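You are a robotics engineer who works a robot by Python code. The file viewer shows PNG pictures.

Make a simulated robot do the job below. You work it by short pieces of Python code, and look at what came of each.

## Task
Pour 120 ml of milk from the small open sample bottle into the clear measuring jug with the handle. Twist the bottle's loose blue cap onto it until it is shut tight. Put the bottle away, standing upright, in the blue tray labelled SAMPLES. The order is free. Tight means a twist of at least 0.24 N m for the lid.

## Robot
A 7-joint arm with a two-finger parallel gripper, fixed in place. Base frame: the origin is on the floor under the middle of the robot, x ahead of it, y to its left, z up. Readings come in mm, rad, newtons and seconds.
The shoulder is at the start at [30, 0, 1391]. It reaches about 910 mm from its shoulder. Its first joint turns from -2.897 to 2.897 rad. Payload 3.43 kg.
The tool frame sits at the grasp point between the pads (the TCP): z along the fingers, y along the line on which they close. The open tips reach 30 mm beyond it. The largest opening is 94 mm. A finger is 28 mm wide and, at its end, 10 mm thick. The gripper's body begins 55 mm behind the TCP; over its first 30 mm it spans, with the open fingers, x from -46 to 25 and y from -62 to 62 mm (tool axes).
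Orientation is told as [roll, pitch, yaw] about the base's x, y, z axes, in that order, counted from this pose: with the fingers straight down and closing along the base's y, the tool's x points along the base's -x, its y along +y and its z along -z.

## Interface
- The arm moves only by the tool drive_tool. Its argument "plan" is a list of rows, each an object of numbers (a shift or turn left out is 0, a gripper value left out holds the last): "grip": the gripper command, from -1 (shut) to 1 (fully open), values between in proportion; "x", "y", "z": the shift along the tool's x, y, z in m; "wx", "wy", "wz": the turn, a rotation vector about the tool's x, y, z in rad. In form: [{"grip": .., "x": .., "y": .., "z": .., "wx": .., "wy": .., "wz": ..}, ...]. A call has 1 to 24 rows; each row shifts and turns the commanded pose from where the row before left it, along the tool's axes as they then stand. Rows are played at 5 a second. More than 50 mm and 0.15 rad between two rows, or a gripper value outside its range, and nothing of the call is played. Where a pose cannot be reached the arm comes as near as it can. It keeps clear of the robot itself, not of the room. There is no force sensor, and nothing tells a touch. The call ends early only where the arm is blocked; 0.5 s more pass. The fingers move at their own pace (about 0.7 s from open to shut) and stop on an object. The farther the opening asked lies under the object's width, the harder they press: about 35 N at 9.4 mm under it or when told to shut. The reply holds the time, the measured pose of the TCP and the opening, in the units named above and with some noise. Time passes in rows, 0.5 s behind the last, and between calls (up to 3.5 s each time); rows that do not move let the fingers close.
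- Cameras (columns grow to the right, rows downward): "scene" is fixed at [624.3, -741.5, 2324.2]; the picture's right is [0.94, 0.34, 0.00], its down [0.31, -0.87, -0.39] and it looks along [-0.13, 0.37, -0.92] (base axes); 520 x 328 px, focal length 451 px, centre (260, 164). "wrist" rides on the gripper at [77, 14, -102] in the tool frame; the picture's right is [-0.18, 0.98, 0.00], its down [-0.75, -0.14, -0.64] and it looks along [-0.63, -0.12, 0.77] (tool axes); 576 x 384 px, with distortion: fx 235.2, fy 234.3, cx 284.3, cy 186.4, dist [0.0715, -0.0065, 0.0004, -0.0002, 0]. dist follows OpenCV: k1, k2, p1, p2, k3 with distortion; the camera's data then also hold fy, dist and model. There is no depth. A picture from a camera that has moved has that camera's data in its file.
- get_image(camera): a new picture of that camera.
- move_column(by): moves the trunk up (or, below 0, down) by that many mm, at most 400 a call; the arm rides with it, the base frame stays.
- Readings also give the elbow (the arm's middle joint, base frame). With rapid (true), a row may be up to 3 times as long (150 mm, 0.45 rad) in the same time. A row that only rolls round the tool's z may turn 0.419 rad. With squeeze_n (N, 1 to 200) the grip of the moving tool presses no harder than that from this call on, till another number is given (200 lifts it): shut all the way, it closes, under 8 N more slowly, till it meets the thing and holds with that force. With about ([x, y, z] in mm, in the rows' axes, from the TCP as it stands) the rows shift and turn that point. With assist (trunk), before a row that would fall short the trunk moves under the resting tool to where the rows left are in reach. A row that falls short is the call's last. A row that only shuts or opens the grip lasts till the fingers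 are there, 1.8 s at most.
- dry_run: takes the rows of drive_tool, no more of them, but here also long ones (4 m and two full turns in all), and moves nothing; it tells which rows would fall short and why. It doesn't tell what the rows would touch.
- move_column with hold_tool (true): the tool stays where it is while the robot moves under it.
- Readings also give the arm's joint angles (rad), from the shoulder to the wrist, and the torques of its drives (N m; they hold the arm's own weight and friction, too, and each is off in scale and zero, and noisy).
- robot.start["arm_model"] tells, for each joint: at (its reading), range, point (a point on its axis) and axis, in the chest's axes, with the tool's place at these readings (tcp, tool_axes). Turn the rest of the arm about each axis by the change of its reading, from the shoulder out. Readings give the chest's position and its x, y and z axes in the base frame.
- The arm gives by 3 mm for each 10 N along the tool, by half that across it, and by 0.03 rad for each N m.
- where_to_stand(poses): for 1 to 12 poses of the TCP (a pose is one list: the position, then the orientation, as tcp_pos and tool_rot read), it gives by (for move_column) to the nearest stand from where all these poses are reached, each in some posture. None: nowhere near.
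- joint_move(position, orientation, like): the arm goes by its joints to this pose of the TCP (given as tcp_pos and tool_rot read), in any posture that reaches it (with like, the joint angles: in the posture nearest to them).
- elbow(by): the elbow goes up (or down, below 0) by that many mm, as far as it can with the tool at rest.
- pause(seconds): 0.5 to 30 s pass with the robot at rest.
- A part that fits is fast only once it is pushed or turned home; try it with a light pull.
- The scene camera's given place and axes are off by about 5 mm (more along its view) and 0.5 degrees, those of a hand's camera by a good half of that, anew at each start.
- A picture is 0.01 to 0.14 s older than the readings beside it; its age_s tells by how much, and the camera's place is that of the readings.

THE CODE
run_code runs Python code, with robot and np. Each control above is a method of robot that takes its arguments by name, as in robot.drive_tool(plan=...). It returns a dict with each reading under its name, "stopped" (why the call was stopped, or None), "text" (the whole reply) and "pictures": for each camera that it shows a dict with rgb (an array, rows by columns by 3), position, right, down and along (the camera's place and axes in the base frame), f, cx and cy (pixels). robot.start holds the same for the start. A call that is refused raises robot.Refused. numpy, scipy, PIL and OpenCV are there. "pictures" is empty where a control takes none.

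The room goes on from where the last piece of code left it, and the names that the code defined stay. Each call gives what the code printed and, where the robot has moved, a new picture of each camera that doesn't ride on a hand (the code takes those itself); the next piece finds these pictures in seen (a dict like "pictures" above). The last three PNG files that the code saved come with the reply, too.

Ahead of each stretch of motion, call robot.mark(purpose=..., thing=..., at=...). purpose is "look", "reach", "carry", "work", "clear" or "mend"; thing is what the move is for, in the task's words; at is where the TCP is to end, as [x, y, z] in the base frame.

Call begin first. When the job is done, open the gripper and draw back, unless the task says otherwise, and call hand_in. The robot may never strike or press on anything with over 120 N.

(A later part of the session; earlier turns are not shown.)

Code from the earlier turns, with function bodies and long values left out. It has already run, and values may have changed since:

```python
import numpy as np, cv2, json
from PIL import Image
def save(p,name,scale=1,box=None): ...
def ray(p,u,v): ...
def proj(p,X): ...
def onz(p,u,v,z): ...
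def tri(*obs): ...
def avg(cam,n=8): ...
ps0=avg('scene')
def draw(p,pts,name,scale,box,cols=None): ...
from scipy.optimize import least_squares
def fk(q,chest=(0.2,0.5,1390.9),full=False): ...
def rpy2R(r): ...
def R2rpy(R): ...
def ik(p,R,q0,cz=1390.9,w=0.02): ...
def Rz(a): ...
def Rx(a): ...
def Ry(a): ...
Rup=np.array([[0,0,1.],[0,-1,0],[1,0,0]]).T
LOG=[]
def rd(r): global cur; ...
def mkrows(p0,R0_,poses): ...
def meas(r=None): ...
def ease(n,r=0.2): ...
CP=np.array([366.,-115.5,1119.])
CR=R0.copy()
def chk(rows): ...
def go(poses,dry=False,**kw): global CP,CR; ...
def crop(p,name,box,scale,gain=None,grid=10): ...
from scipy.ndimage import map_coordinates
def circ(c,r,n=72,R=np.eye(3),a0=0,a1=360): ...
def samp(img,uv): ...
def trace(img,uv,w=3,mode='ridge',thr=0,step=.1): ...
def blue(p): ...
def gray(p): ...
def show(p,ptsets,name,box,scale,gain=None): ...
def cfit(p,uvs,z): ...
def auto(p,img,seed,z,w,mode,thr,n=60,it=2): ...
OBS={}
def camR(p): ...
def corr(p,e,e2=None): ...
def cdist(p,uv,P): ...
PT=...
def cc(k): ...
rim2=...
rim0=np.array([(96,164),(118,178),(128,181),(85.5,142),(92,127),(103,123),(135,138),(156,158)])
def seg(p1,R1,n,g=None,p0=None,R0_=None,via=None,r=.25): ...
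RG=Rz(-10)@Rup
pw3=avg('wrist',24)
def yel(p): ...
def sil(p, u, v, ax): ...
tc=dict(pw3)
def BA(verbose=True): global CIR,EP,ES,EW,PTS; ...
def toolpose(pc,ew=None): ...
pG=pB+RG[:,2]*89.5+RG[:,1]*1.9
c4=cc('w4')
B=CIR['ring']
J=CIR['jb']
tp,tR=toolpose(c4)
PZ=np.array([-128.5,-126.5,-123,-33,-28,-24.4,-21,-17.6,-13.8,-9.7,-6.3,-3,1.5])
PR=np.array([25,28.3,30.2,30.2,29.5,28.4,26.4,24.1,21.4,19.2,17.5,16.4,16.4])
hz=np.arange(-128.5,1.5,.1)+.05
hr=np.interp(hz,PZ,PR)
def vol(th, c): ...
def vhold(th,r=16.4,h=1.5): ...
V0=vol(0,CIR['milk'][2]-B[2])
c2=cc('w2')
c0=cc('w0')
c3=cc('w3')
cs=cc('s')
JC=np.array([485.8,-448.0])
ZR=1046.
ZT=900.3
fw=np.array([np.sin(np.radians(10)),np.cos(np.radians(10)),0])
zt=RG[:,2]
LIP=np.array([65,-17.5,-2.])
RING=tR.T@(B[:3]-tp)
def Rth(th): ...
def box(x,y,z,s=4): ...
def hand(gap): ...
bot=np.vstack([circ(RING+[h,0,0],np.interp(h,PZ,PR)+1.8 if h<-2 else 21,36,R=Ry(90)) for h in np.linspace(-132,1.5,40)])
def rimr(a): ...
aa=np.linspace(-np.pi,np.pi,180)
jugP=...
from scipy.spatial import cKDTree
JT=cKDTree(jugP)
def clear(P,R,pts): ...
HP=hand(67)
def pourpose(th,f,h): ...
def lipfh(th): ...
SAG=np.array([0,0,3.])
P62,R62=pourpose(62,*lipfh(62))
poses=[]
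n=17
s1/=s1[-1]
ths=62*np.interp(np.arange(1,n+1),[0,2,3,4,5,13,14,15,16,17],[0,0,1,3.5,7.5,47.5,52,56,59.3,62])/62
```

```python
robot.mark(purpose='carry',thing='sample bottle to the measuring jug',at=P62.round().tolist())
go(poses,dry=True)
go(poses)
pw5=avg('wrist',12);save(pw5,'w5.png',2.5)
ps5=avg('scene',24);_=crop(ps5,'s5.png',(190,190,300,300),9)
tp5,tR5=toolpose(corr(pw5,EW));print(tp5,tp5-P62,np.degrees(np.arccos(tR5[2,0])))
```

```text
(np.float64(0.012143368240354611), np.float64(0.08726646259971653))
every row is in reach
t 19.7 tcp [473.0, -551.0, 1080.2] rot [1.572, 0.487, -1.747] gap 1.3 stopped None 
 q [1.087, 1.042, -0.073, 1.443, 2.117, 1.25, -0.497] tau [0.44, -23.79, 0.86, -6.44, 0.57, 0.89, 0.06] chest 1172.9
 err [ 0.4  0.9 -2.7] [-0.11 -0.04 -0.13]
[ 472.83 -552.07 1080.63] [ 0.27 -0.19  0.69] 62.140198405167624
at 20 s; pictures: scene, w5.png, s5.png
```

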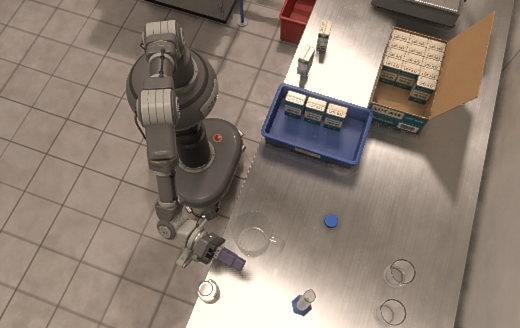

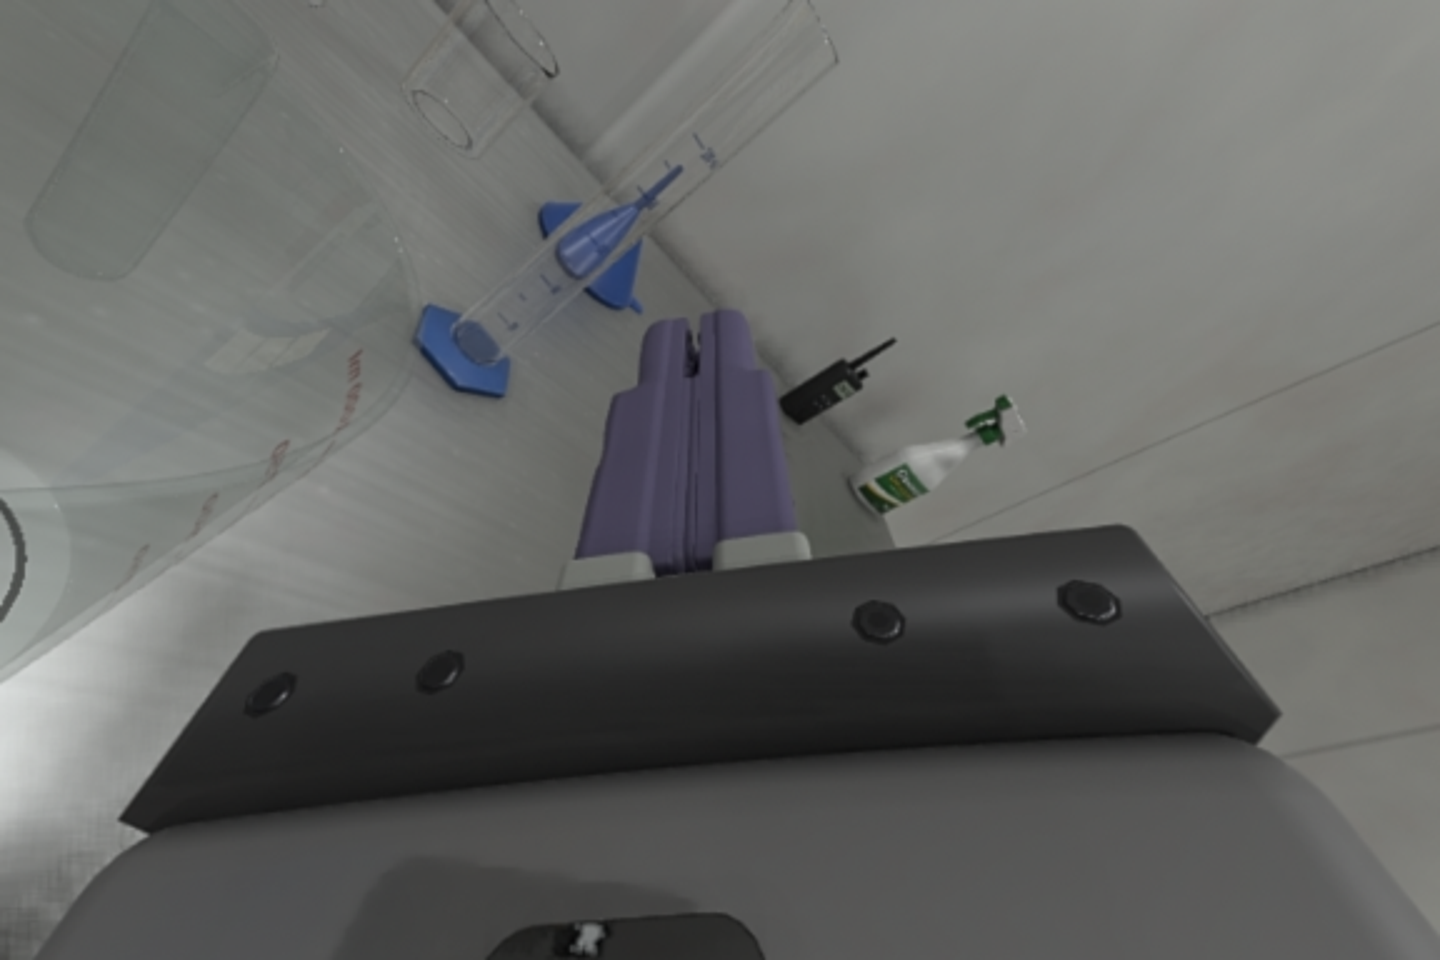

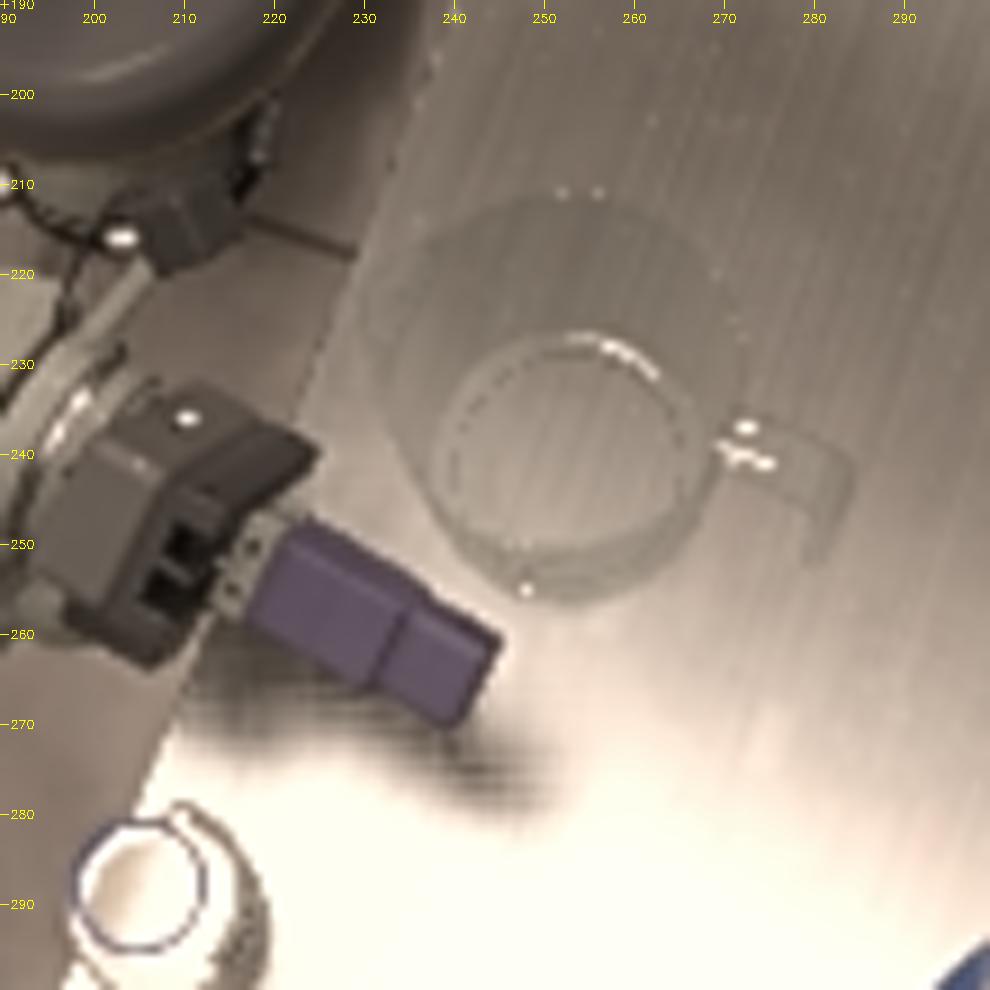

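```python
a=crop(ps5,'a.png',(175,255,255,325),10);b=crop(ps0,'b.png',(175,255,255,325),10)
Image.fromarray(np.hstack([b,a])).save('a.png')
d=np.abs(ps5['rgb']-ps0['rgb']).mean(2);Image.fromarray(np.clip(d*6,0,255).astype(np.uint8)).resize((1560,984),Image.BICUBIC).save('b.png')
cs5=corr(ps5,ES)
u=auto(ps5,-gray(ps5),[(205,281),(212,288),(205,295),(198,288)],1032.6,1.5,'ridge',15)
print(cfit(cs5,u,1032.6),cfit(cs5,OBS['ring','s'],1032.6))
for l in LOG: print(l['t'],l['finger_gap'],l['joint torques'])
```

```text
(array([ 418.11, -643.02, 1032.6 ]), np.float64(19.692207208179326)) (array([ 434.7, -597.7, 1032.6]), np.float64(19.34749929665398))
3.1 94.0 [0.46, -10.19, 0.58, -6.49, -0.05, -0.24, 0.11]
8.5 94.0 [0.77, -18.98, -0.04, -6.56, 0.77, 0.6, 0.04]
10.9 94.0 [0.72, -24.15, 1.89, -5.51, 0.67, 0.95, 0.08]
15.7 67.0 [0.84, -26.92, 2.59, -6.98, 0.88, 1.39, 0.09]
19.7 1.3 [0.44, -23.79, 0.86, -6.44, 0.57, 0.89, 0.06]
at 20 s; pictures: a.png, b.png
```

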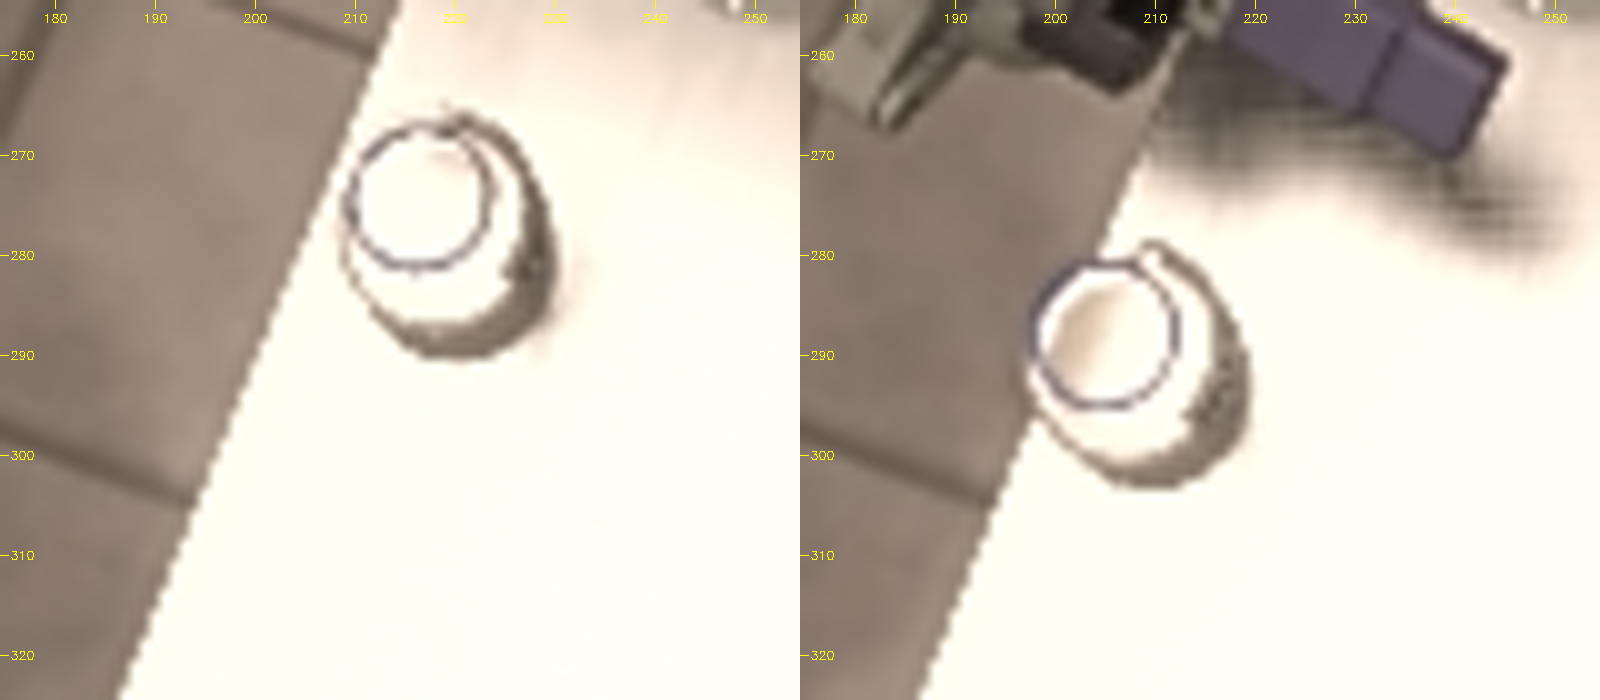

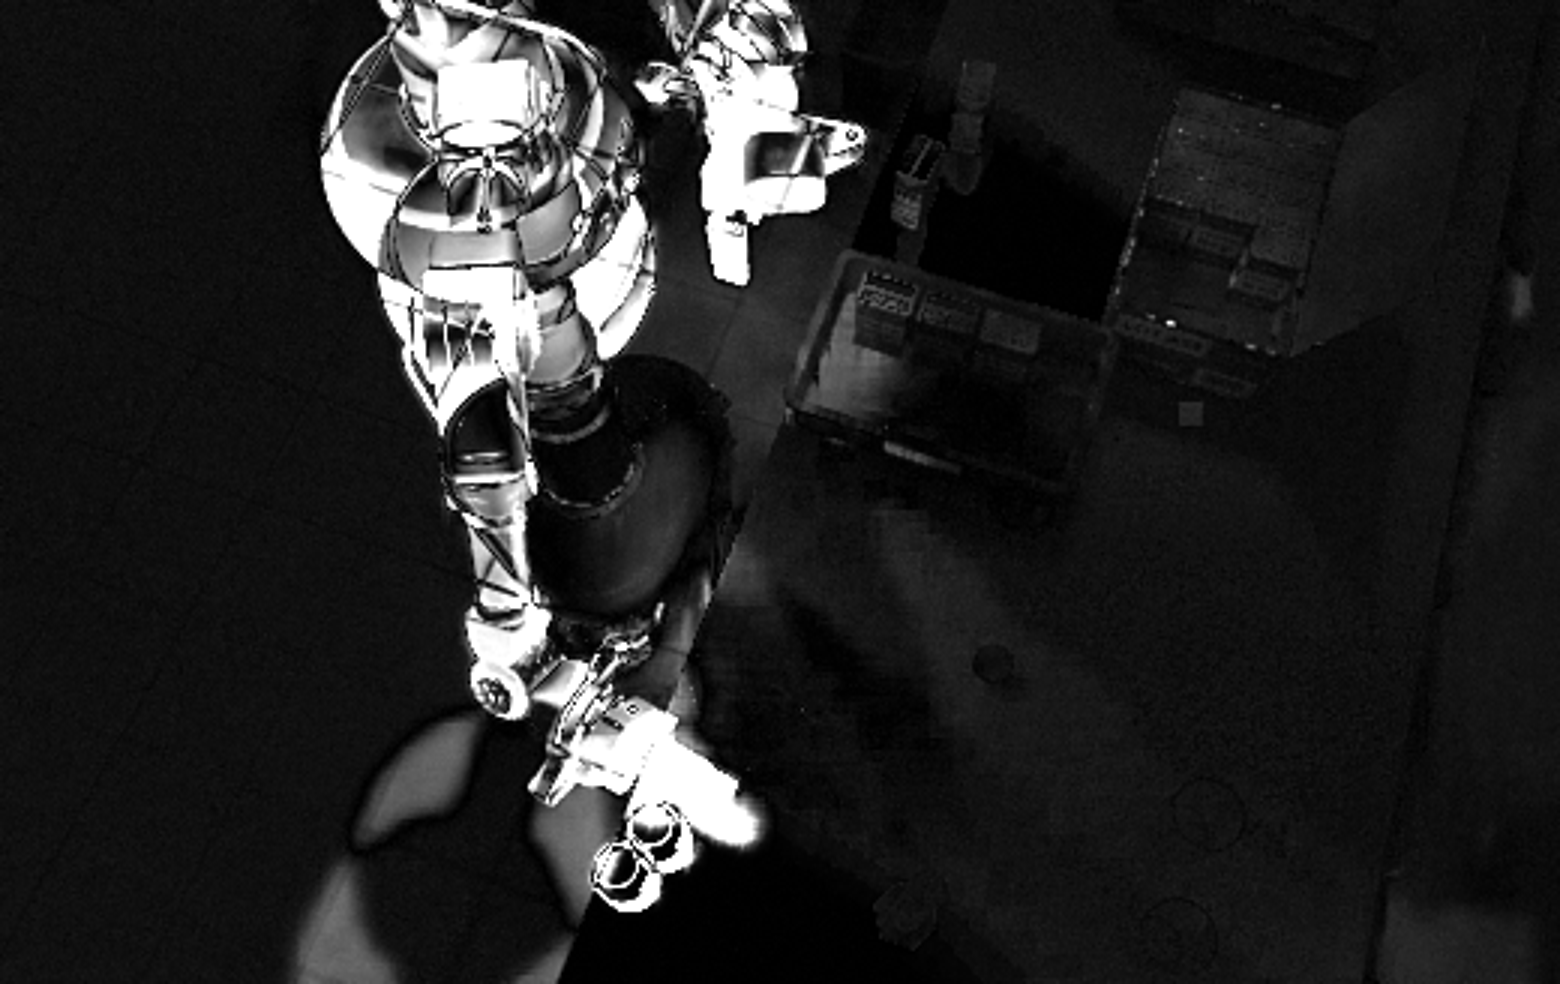

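```python
B2=np.array([418.2,-643.0])
botW=np.vstack([circ([*B2,1032.6+h],np.interp(h,PZ,PR)+1.8 if h<-2 else 21,48) for h in np.linspace(-132,1.5,50)])
BT=cKDTree(botW)
pG2=np.r_[B2,969.]+zt*2
n=20
# path: away from the jug and upright first, then down round the bottle
kt=[0,3,6,9,12,15,20]
from scipy.interpolate import PchipInterpolator as PC
kp=np.array([P62,P62+[-9,-14,5],P62+[-30,-48,8],[*(pG2[:2]+[4,14]),1078],[*(pG2[:2]+[-1,1]),1052],[*pG2[:2],1013],pG2])
kth=[62,53,32,12,1,0,0]
fp=PC(kt,kp);ft=PC(kt,kth)
poses=[]
for i in range(1,n+1):
    P=fp(i);th=float(ft(i));g=-1 if i<3 else 1
    if i==n-1: P=pG2+[0,0,4]
    if i==n-2: P=pG2+[0,0,12]
    if i==n-3: P=pG2+[0,0,22]
    H=hand(94 if i>=3 else 2);R=Rth(th)
    poses.append((P+SAG,R,g));print(i,round(th),P.round(),clear(P,R,H),BT.query(H@R.T+P)[0].min().round(1))
go(poses,dry=True)
```

```text
1 60 [ 471. -555. 1082.] (np.float64(16.0), np.float64(89.8)) 23.8
2 57 [ 468. -560. 1084.] (np.float64(19.5), np.float64(88.5)) 24.7
3 53 [ 464. -566. 1085.] (np.float64(12.2), np.float64(86.8)) 25.9
4 47 [ 458. -575. 1086.] (np.float64(18.9), np.float64(84.6)) 28.1
5 40 [ 450. -588. 1087.] (np.float64(30.6), np.float64(82.9)) 30.0
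6 32 [ 443. -600. 1088.] (np.float64(43.1), np.float64(82.8)) 27.7
7 25 [ 435. -611. 1086.] (np.float64(54.5), np.float64(82.8)) 27.1
8 18 [ 429. -621. 1083.] (np.float64(64.6), np.float64(82.6)) 28.4
9 12 [ 424. -629. 1078.] (np.float64(71.6), np.float64(81.7)) 30.5
10 7 [ 422. -635. 1071.] (np.float64(76.2), np.float64(78.9)) 28.6
11 3 [ 420. -640. 1062.] (np.float64(79.8), np.float64(73.9)) 25.2
12 1 [ 419. -642. 1052.] (np.float64(81.6), np.float64(67.0)) 22.9
13 0 [ 419. -643. 1040.] (np.float64(81.9), np.float64(57.7)) 21.9
14 0 [ 420. -643. 1026.] (np.float64(82.4), np.float64(48.5)) 17.1
15 0 [ 420. -643. 1013.] (np.float64(83.3), np.float64(42.5)) 15.1
16 0 [ 420. -643. 1003.] (np.float64(83.9), np.float64(40.1)) 15.1
17 0 [ 420. -643.  991.] (np.float64(84.7), np.float64(39.9)) 15.1
18 0 [ 420. -643.  981.] (np.float64(85.3), np.float64(35.7)) 15.1
19 0 [ 420. -643.  973.] (np.float64(85.8), np.float64(27.9)) 15.1
20 0 [ 420. -643.  969.] (np.float64(86.0), np.float64(24.1)) 15.1
(np.float64(0.014794150120248283), np.float64(0.1336950586365088))
every row is in reach
at 20 s; pictures: scene
```

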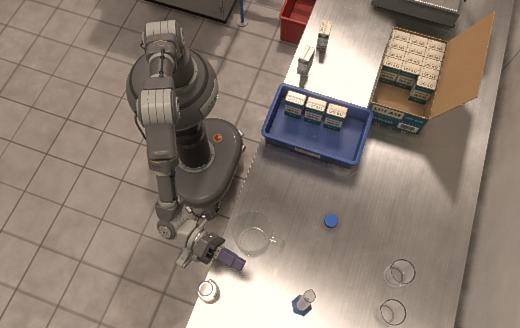

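```python
robot.mark(purpose='mend',thing='sample bottle that slipped from the grip',at=pG2.round().tolist())
go(poses,squeeze_n=200)
pw6=avg('wrist',16);save(pw6,'w6.png',2.5)
c6=corr(pw6,EW);print(toolpose(c6)[0])
TC=corr(tc,EW)
def fitmilk(p,seedc,w=4,thr=8,sel=None):
    # level circle of the upright bottle, radius fixed; returns its centre
    c=np.array(seedc,float)
    for it in range(3):
        uv=trace(gray(p),proj(p,circ(c,30.2,120)),w if it==0 else 1.6,'edge',thr)
        if sel is not None: uv=uv[sel(uv)]
        s=least_squares(lambda x:cdist(p,uv,circ(x,30.2,360)),c,loss='soft_l1',f_scale=.3);c=s.x
    return c,uv,np.median(abs(s.fun))
m,uv,e=fitmilk(c6,[*B2,978.3]);print(m,e,len(uv))
```

```text
t 24.2 tcp [419.1, -642.5, 971.8] rot [-2.967, 1.569, 0.001] gap 93.8 stopped None 
 q [1.278, 1.456, 0.017, 0.876, 1.897, 1.227, 0.747] tau [0.59, -25.57, 2.2, -7.05, 0.92, 0.79, 0.04] chest 1171.6
 err [-1.1  0.8 -0.2] [ 0.   -0.1   0.05]
[ 419.58 -644.64  971.8 ]
[ 416.94 -644.89  978.94] 0.0941601826622753 119
at 24 s; pictures: scene, w6.png
```

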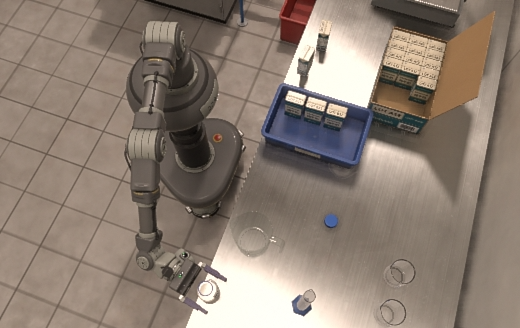

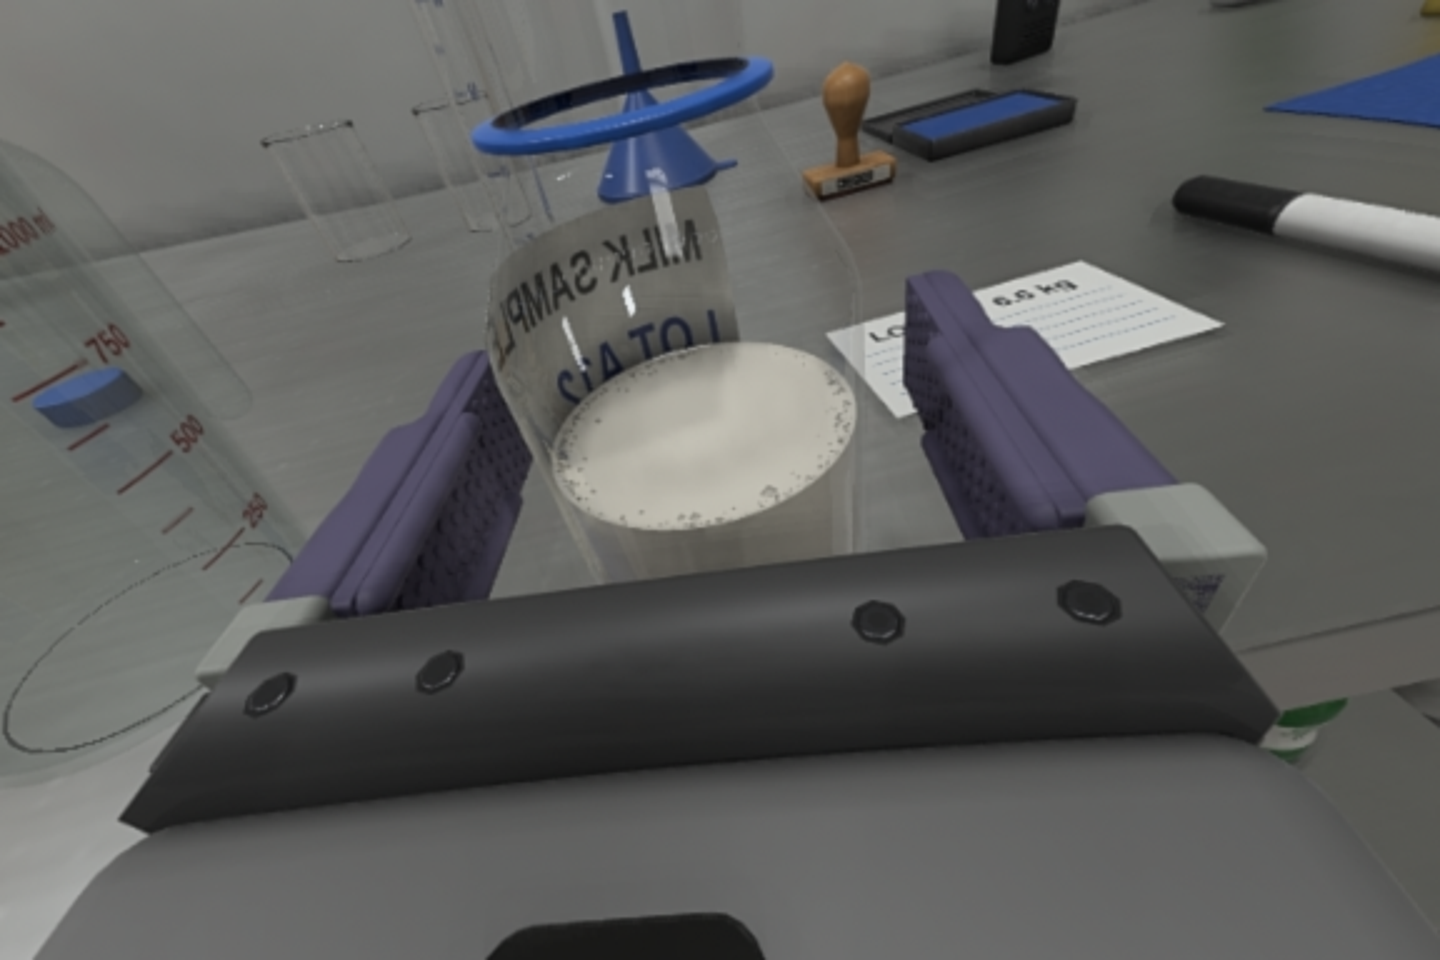

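```python
go([(CP,CR,-1)])
pw7=avg('wrist',16);save(pw7,'w7.png',2.5)
```

```text
t 25.5 tcp [419.2, -642.8, 971.9] rot [-2.308, 1.57, 0.658] gap 65.9 stopped None 
 q [1.278, 1.456, 0.017, 0.873, 1.897, 1.225, 0.75] tau [0.8, -24.69, 1.56, -7.09, 0.73, 0.51, 0.14] chest 1171.7
 err [-1.   0.5 -0.1] [ 0.03 -0.04 -0.06]
at 26 s; pictures: scene, w7.png
```

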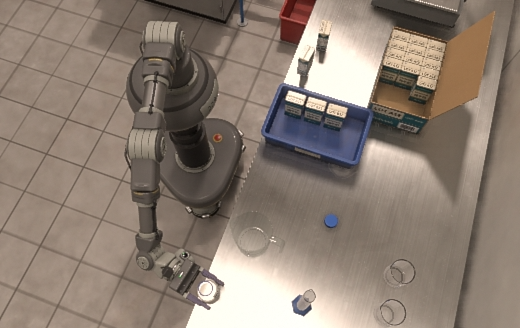

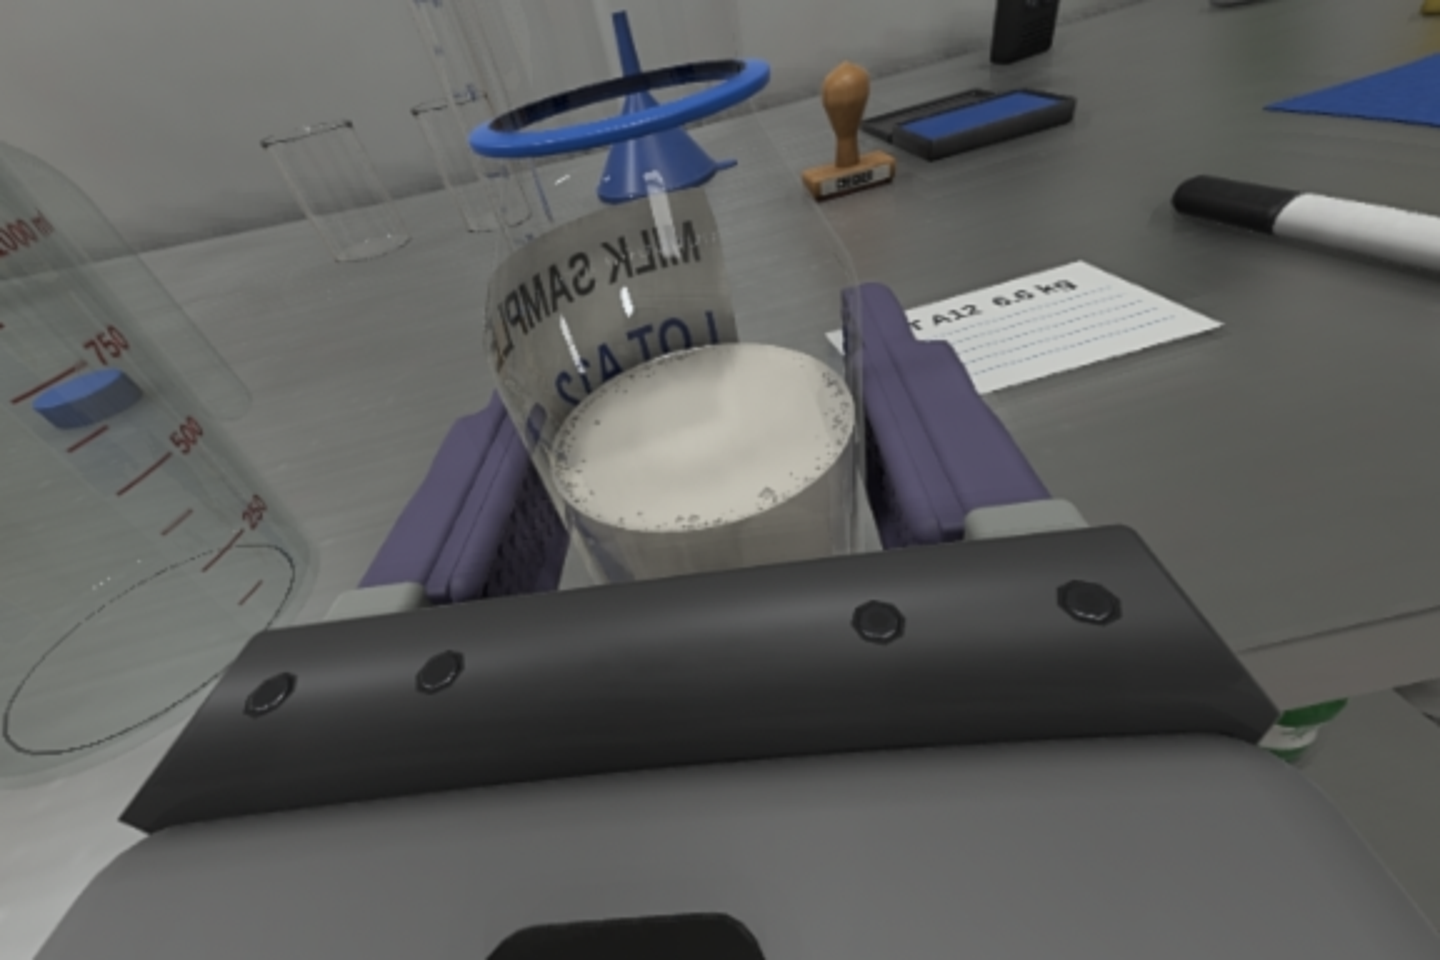

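```python
m7,_,e=fitmilk(corr(pw7,EW),[*B2,978.3]);tp7,tR7=toolpose(corr(pw7,EW));print(tR7.T@(m7-tp7))
robot.mark(purpose='carry',thing='sample bottle to the measuring jug',at=P62.round().tolist())
go(seg(CP+[1,0,12],CR,4,-1,r=.4))
pw8=avg('wrist',16);save(pw8,'w8.png',2.5)
c8=corr(pw8,EW);tp8,tR8=toolpose(c8)
m8,_,e=fitmilk(c8,[*B2,988],w=10);print(tp8,m8,e,tR8.T@(m8-tp8))
```

```text
[ 7.    0.38 -2.79]
t 26.8 tcp [421.5, -642.9, 982.6] rot [-1.799, 1.567, 1.167] gap 65.9 stopped None 
 q [1.276, 1.428, 0.021, 0.899, 1.895, 1.22, 0.756] tau [1.5, -27.96, 2.39, -8.14, 1.13, 1.25, 0.06] chest 1171.6
 err [ 0.3  0.4 -1.4] [ 0.2  -0.09 -0.06]
[ 422.38 -644.6   981.86] [ 419.36 -644.5   989.03] 0.1973582984983239 [ 7.17  0.4  -3.01]
at 27 s; pictures: scene, w8.png
```

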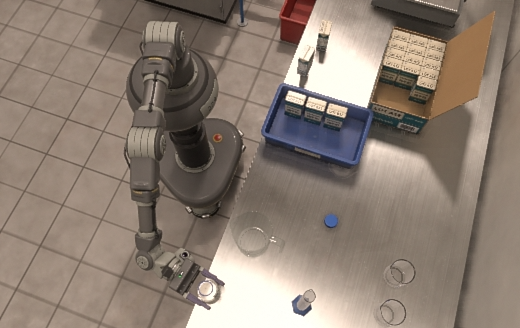

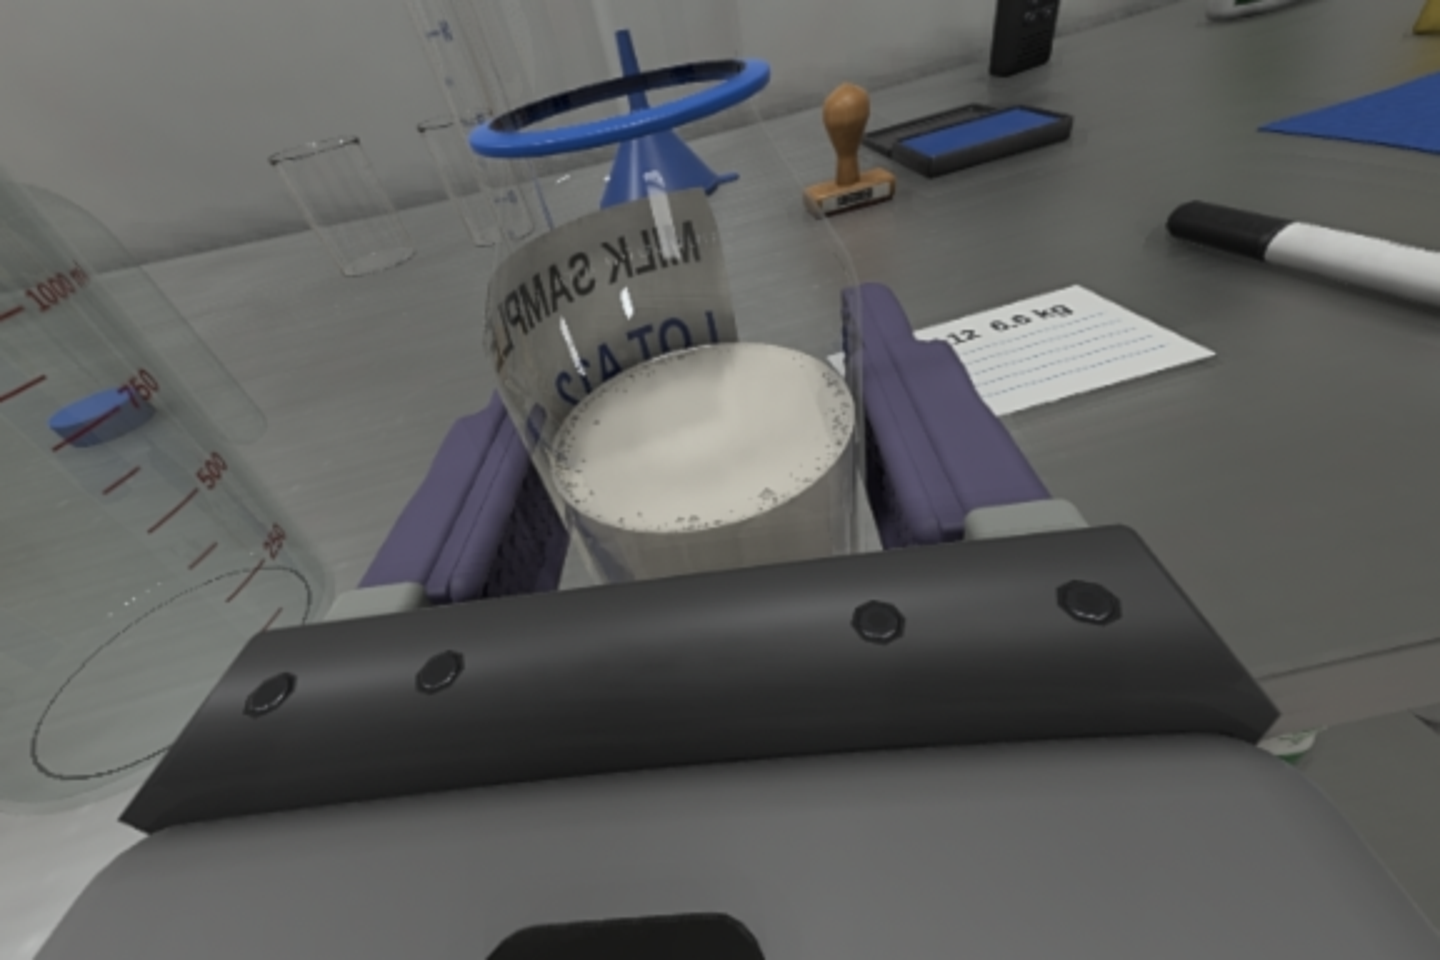

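```python
RING=np.array([61.4,0.4,-2.9]);LIP=RING+[1.5,-17.5,0]
bot=np.vstack([circ(RING+[h,0,0],np.interp(h,PZ,PR)+2.5 if h<-2 else 21,36,R=Ry(90)) for h in np.linspace(-132,1.5,40)])
def lipfh(th): return np.interp(th,[55,62,70,78,85],[-47,-40,-32,-26,-22]),np.interp(th,[55,62,70,78,85],[57,50,42,35,30])
for th in(62,70,78,85):
    P,R=pourpose(th,*lipfh(th));print(th,P,clear(P,R,HP),clear(P,R,bot))
P62,R62=pourpose(62,*lipfh(62))
SAG=np.array([0,0,2.5])
p0=CP-SAG;Pm=np.array([443,-603,1035.])
poses=seg(Pm+SAG,Rth(25),10,-1,via=CP+[3,4,30],r=.35)
print([(clear(P-SAG,R,HP),clear(P-SAG,R,bot)) for P,R,g in poses][::3])
go(poses)
def ringpix(p):
    b=blue(p)[10:75,180:320];m=np.clip(b-30,0,None)
    return m
pw9=avg('wrist',8);save(pw9,'w9.png',2.5)
def ringshift(p,ref):
    a=ringpix(ref);b=ringpix(p);msk=cv2.dilate((a>15).astype(np.uint8),np.ones((9,9)))>0
    a=np.clip(a,0,25)*msk;b=np.clip(b,0,25)*msk
    return cv2.phaseCorrelate(a,b)
print(ringshift(pw9,pw8))
```

```text
62 [ 473.63 -551.02 1081.57] (np.float64(9.0), np.float64(91.3)) (np.float64(19.8), np.float64(123.9))
70 [ 474.77 -544.51 1082.56] (np.float64(8.1), np.float64(102.0)) (np.float64(14.9), np.float64(131.2))
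78 [ 475.79 -538.72 1084.65] (np.float64(8.2), np.float64(114.1)) (np.float64(12.1), np.float64(140.2))
85 [ 476.65 -533.87 1087.55] (np.float64(8.9), np.float64(121.5)) (np.float64(11.5), np.float64(149.8))
[((np.float64(98.1), np.float64(36.7)), (np.float64(115.9), np.float64(11.7))), ((np.float64(88.9), np.float64(37.4)), (np.float64(103.7), np.float64(27.4))), ((np.float64(65.6), np.float64(34.2)), (np.float64(74.9), np.float64(49.6))), ((np.float64(51.8), np.float64(35.2)), (np.float64(59.2), np.float64(59.3)))]
t 29.1 tcp [444.0, -602.4, 1035.5] rot [1.573, 1.135, -1.744] gap 65.9 stopped None 
 q [1.21, 1.199, -0.007, 1.215, 1.993, 1.23, 0.22] tau [0.3, -26.24, 2.15, -7.96, 1.04, 1.4, 0.03] chest 1163.3
 err [ 1.   0.6 -2. ] [ 0.02 -0.06 -0.04]
((0.07123447930231919, 0.4512715141339214), 0.37435585130390125)
at 29 s; pictures: scene, w9.png
```

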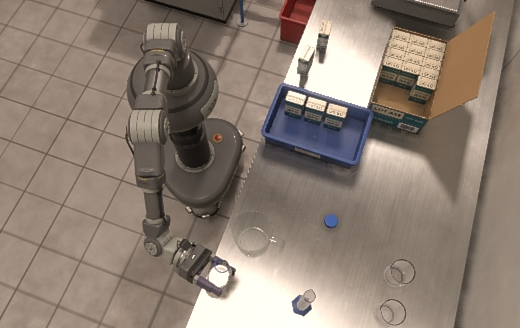

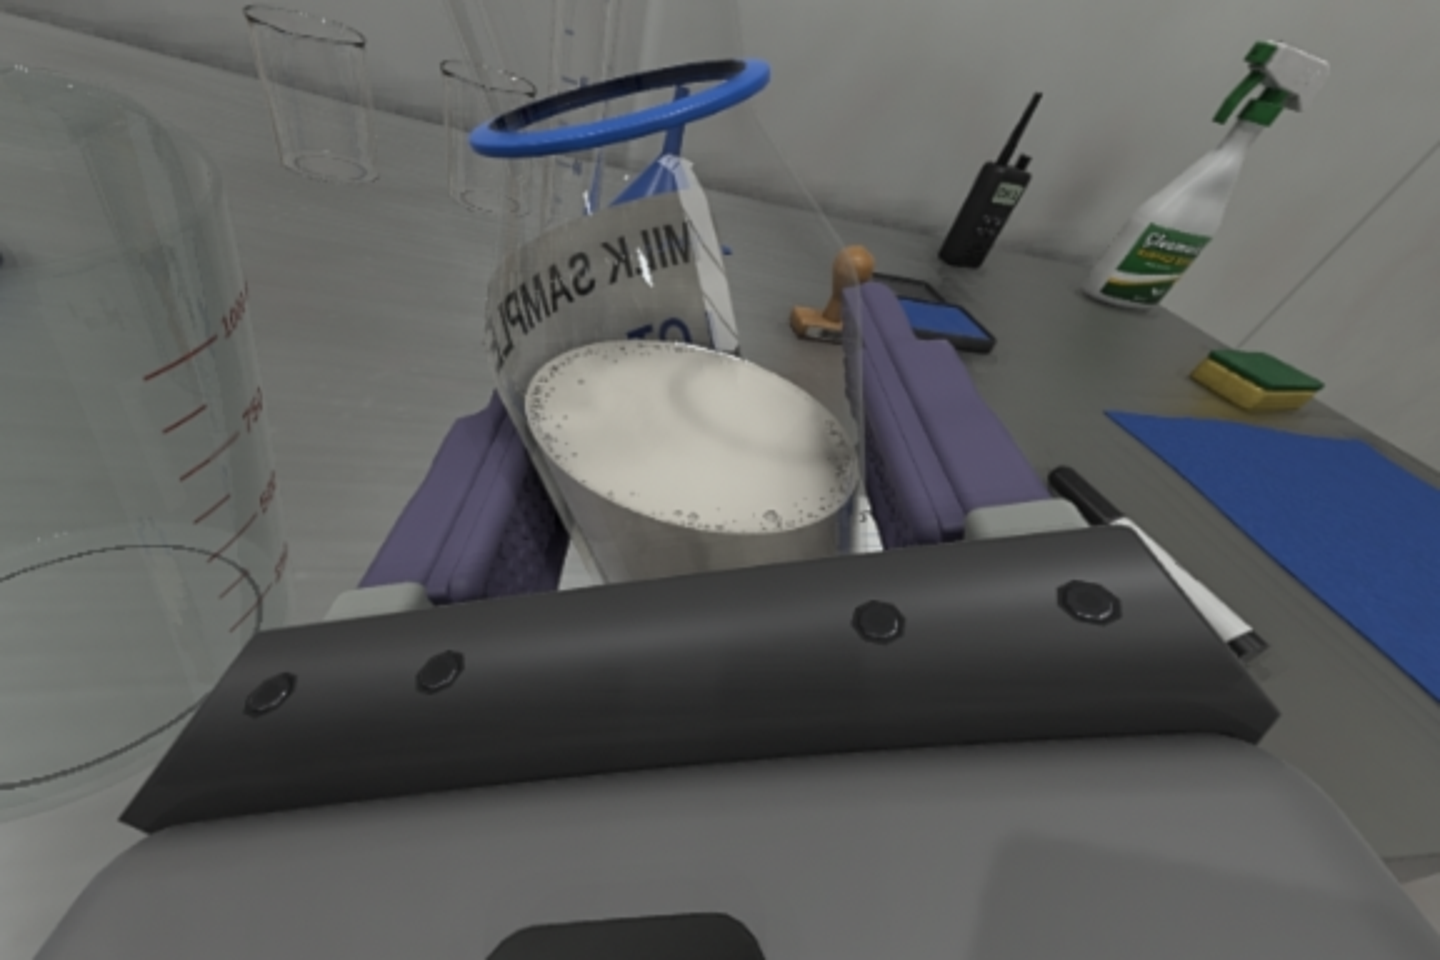

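```python
poses=seg(P62+SAG,R62,13,-1,via=[455,-583,1078],r=.35)
print([(clear(P-SAG,R,HP)[0],clear(P-SAG,R,bot)[0]) for P,R,g in poses][::2])
go(poses)
pw10=avg('wrist',12);save(pw10,'w10.png',2.5)
ps10=avg('scene',24);_=crop(ps10,'s10.png',(190,190,300,300),9)
print(ringshift(pw10,pw8))
tp_,tR_=toolpose(corr(pw10,EW));print(tp_,tp_-P62,np.degrees(np.arccos(tR_[2,0])))
```

```text
[(np.float64(51.1), np.float64(58.4)), (np.float64(46.8), np.float64(53.6)), (np.float64(38.2), np.float64(44.9)), (np.float64(28.4), np.float64(35.9)), (np.float64(18.4), np.float64(27.3)), (np.float64(11.5), np.float64(21.9)), (np.float64(9.0), np.float64(19.8))]
t 32.3 tcp [472.9, -551.8, 1082.7] rot [1.568, 0.487, -1.749] gap 65.9 stopped None 
 q [1.1, 1.019, -0.052, 1.449, 2.1, 1.227, -0.489] tau [0.64, -24.64, 1.51, -7.96, 0.93, 1.36, -0.01] chest 1163.3
 err [-0.7 -0.8 -1.4] [-0.07  0.16 -0.14]
((1.265113806242681, 0.2912024824246373), 0.4494825400284798)
[ 475.55 -553.28 1083.21] [ 1.92 -2.27  1.64] 62.04218811568551
at 32 s; pictures: scene, w10.png, s10.png
```

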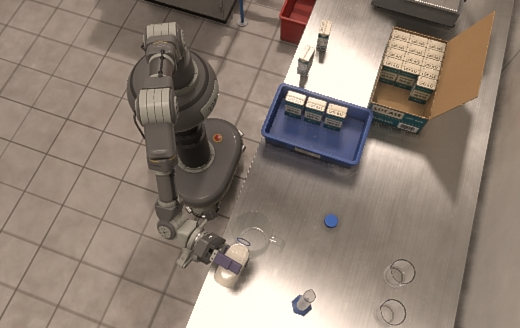

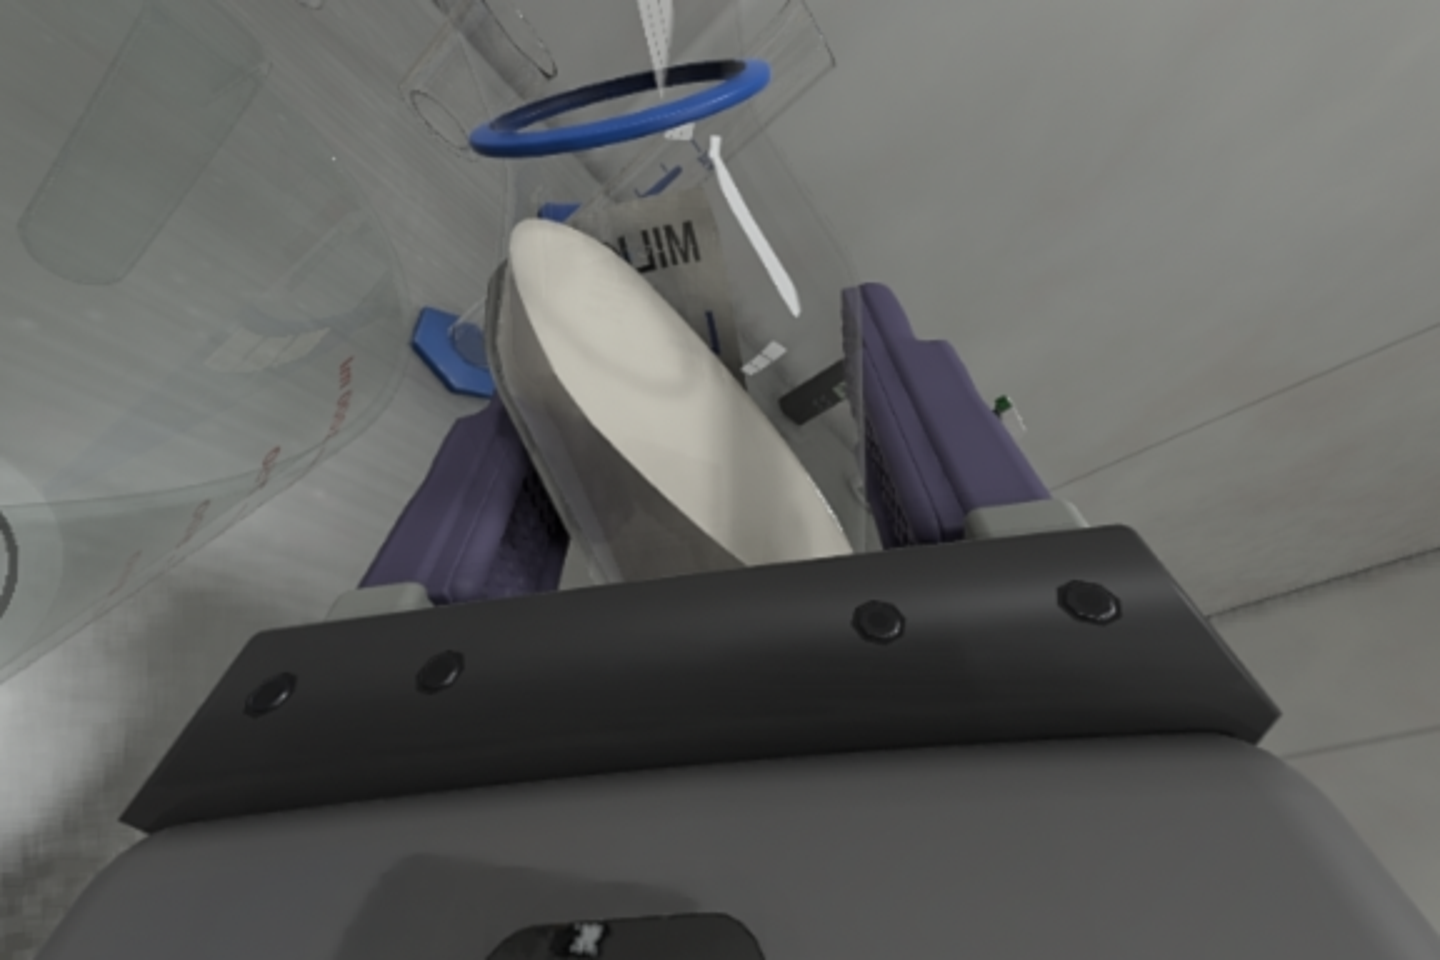

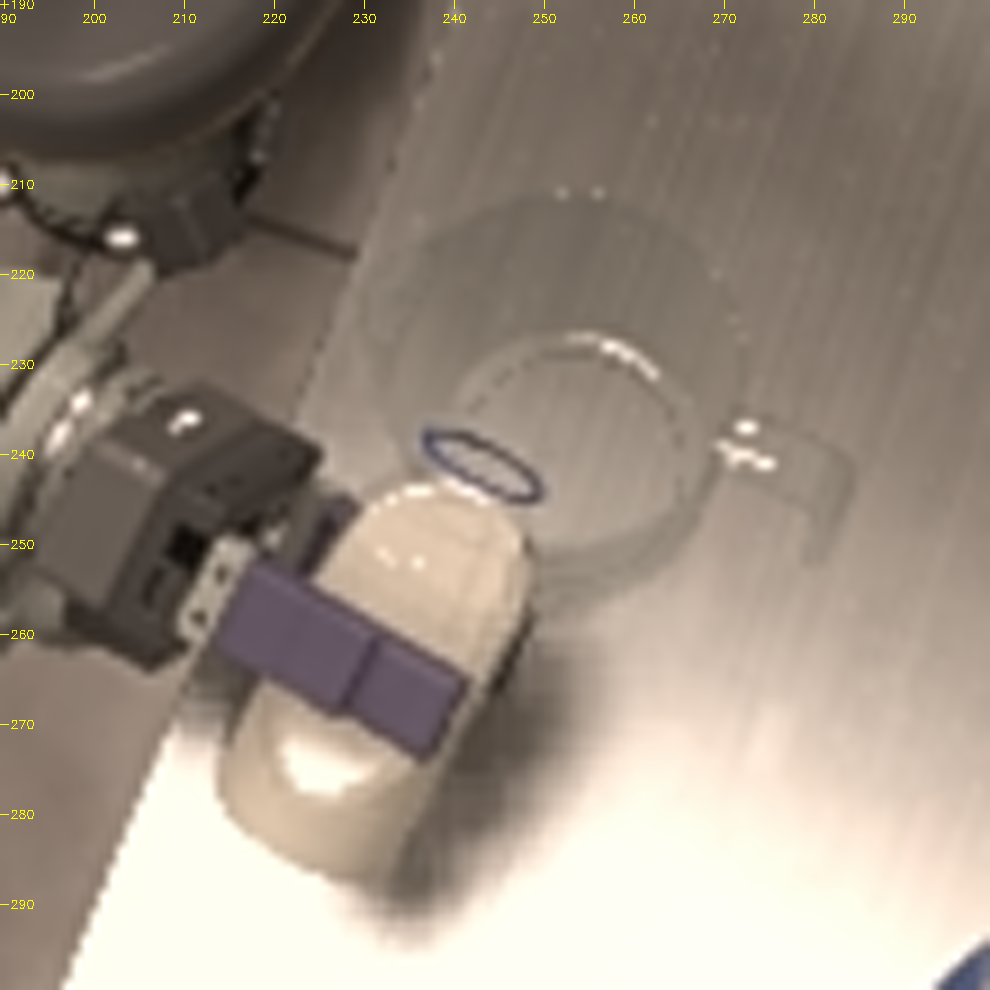

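```python
def surf(up,c,side):
    # outline of the milk's surface in the tool frame; up = world up in tool axes
    h=np.arange(-128,1.5,.25);r=np.interp(h,PZ,PR);ax=np.array([1.,0,0])
    ct=up@ax;e1=up-ct*ax;st=np.linalg.norm(e1);e1/=st;e2=np.cross(ax,e1)
    if e2[2]<0:e2=-e2
    a=(c-h*ct)/st;ok=abs(a)<r
    return RING+np.outer(h[ok],ax)+np.outer(a[ok],e1)+side*np.outer(np.sqrt(r[ok]**2-a[ok]**2),e2)
def tiltvol(p,c0=None,th=None,name=None,w=4):
    up=toolpose(corr(p,EW))[1][2]
    if th is not None: up=Rth(th)[2]
    th=np.degrees(np.arccos(up[0]));g=gray(p)
    def score(c,side):
        S=surf(up,c,side);S=S[(S[:,0]>(-25 if side>0 else 12))&(S[:,0]<RING[0]-22)]
        uv=proj(TC,S);t=np.gradient(uv,axis=0);n=np.c_[t[:,1],-t[:,0]];n/=np.linalg.norm(n,axis=1)[:,None];n*=np.sign(n[:,0:1])*side
        return np.mean(map_coordinates(g,(uv-n*.7).T[::-1],order=1)-map_coordinates(g,(uv+n*.7).T[::-1],order=1))
    lip=1.5*up[0]-16.4*np.sqrt(1-up[0]**2)
    cs_=np.arange(-w,w,.1)+(lip if c0 is None else c0);out=[]
    for side in(1,-1):
        sc=np.array([score(c,side) for c in cs_]);k=sc.argmax();ww=np.maximum(sc-.8*sc[k],0)*(abs(cs_-cs_[k])<1);c=(ww*cs_).sum()/ww.sum();out.append(c)
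    print('th %.2f  head far %.2f near %.2f  poured far %.1f near %.1f'%(th,out[0]-lip,out[1]-lip,V0-vol(th,out[0]),V0-vol(th,out[1])))
    if name: show(p,[proj(TC,surf(up,out[0],1)[::6]),proj(TC,surf(up,out[1],-1)[::6]),proj(TC,circ(RING,19.16,R=Ry(90)))],name,(120,0,370,250),4.5)
    return th,out
from scipy.optimize import brentq
cexp=brentq(lambda c:vol(62,c)-V0,-60,0);print(cexp)
tiltvol(pw10,cexp,name='a.png')
```

```text
-24.676122252450433
th 62.04  head far -10.48 near -10.49  poured far -2.0 near -1.9
at 32 s; pictures: a.png
```

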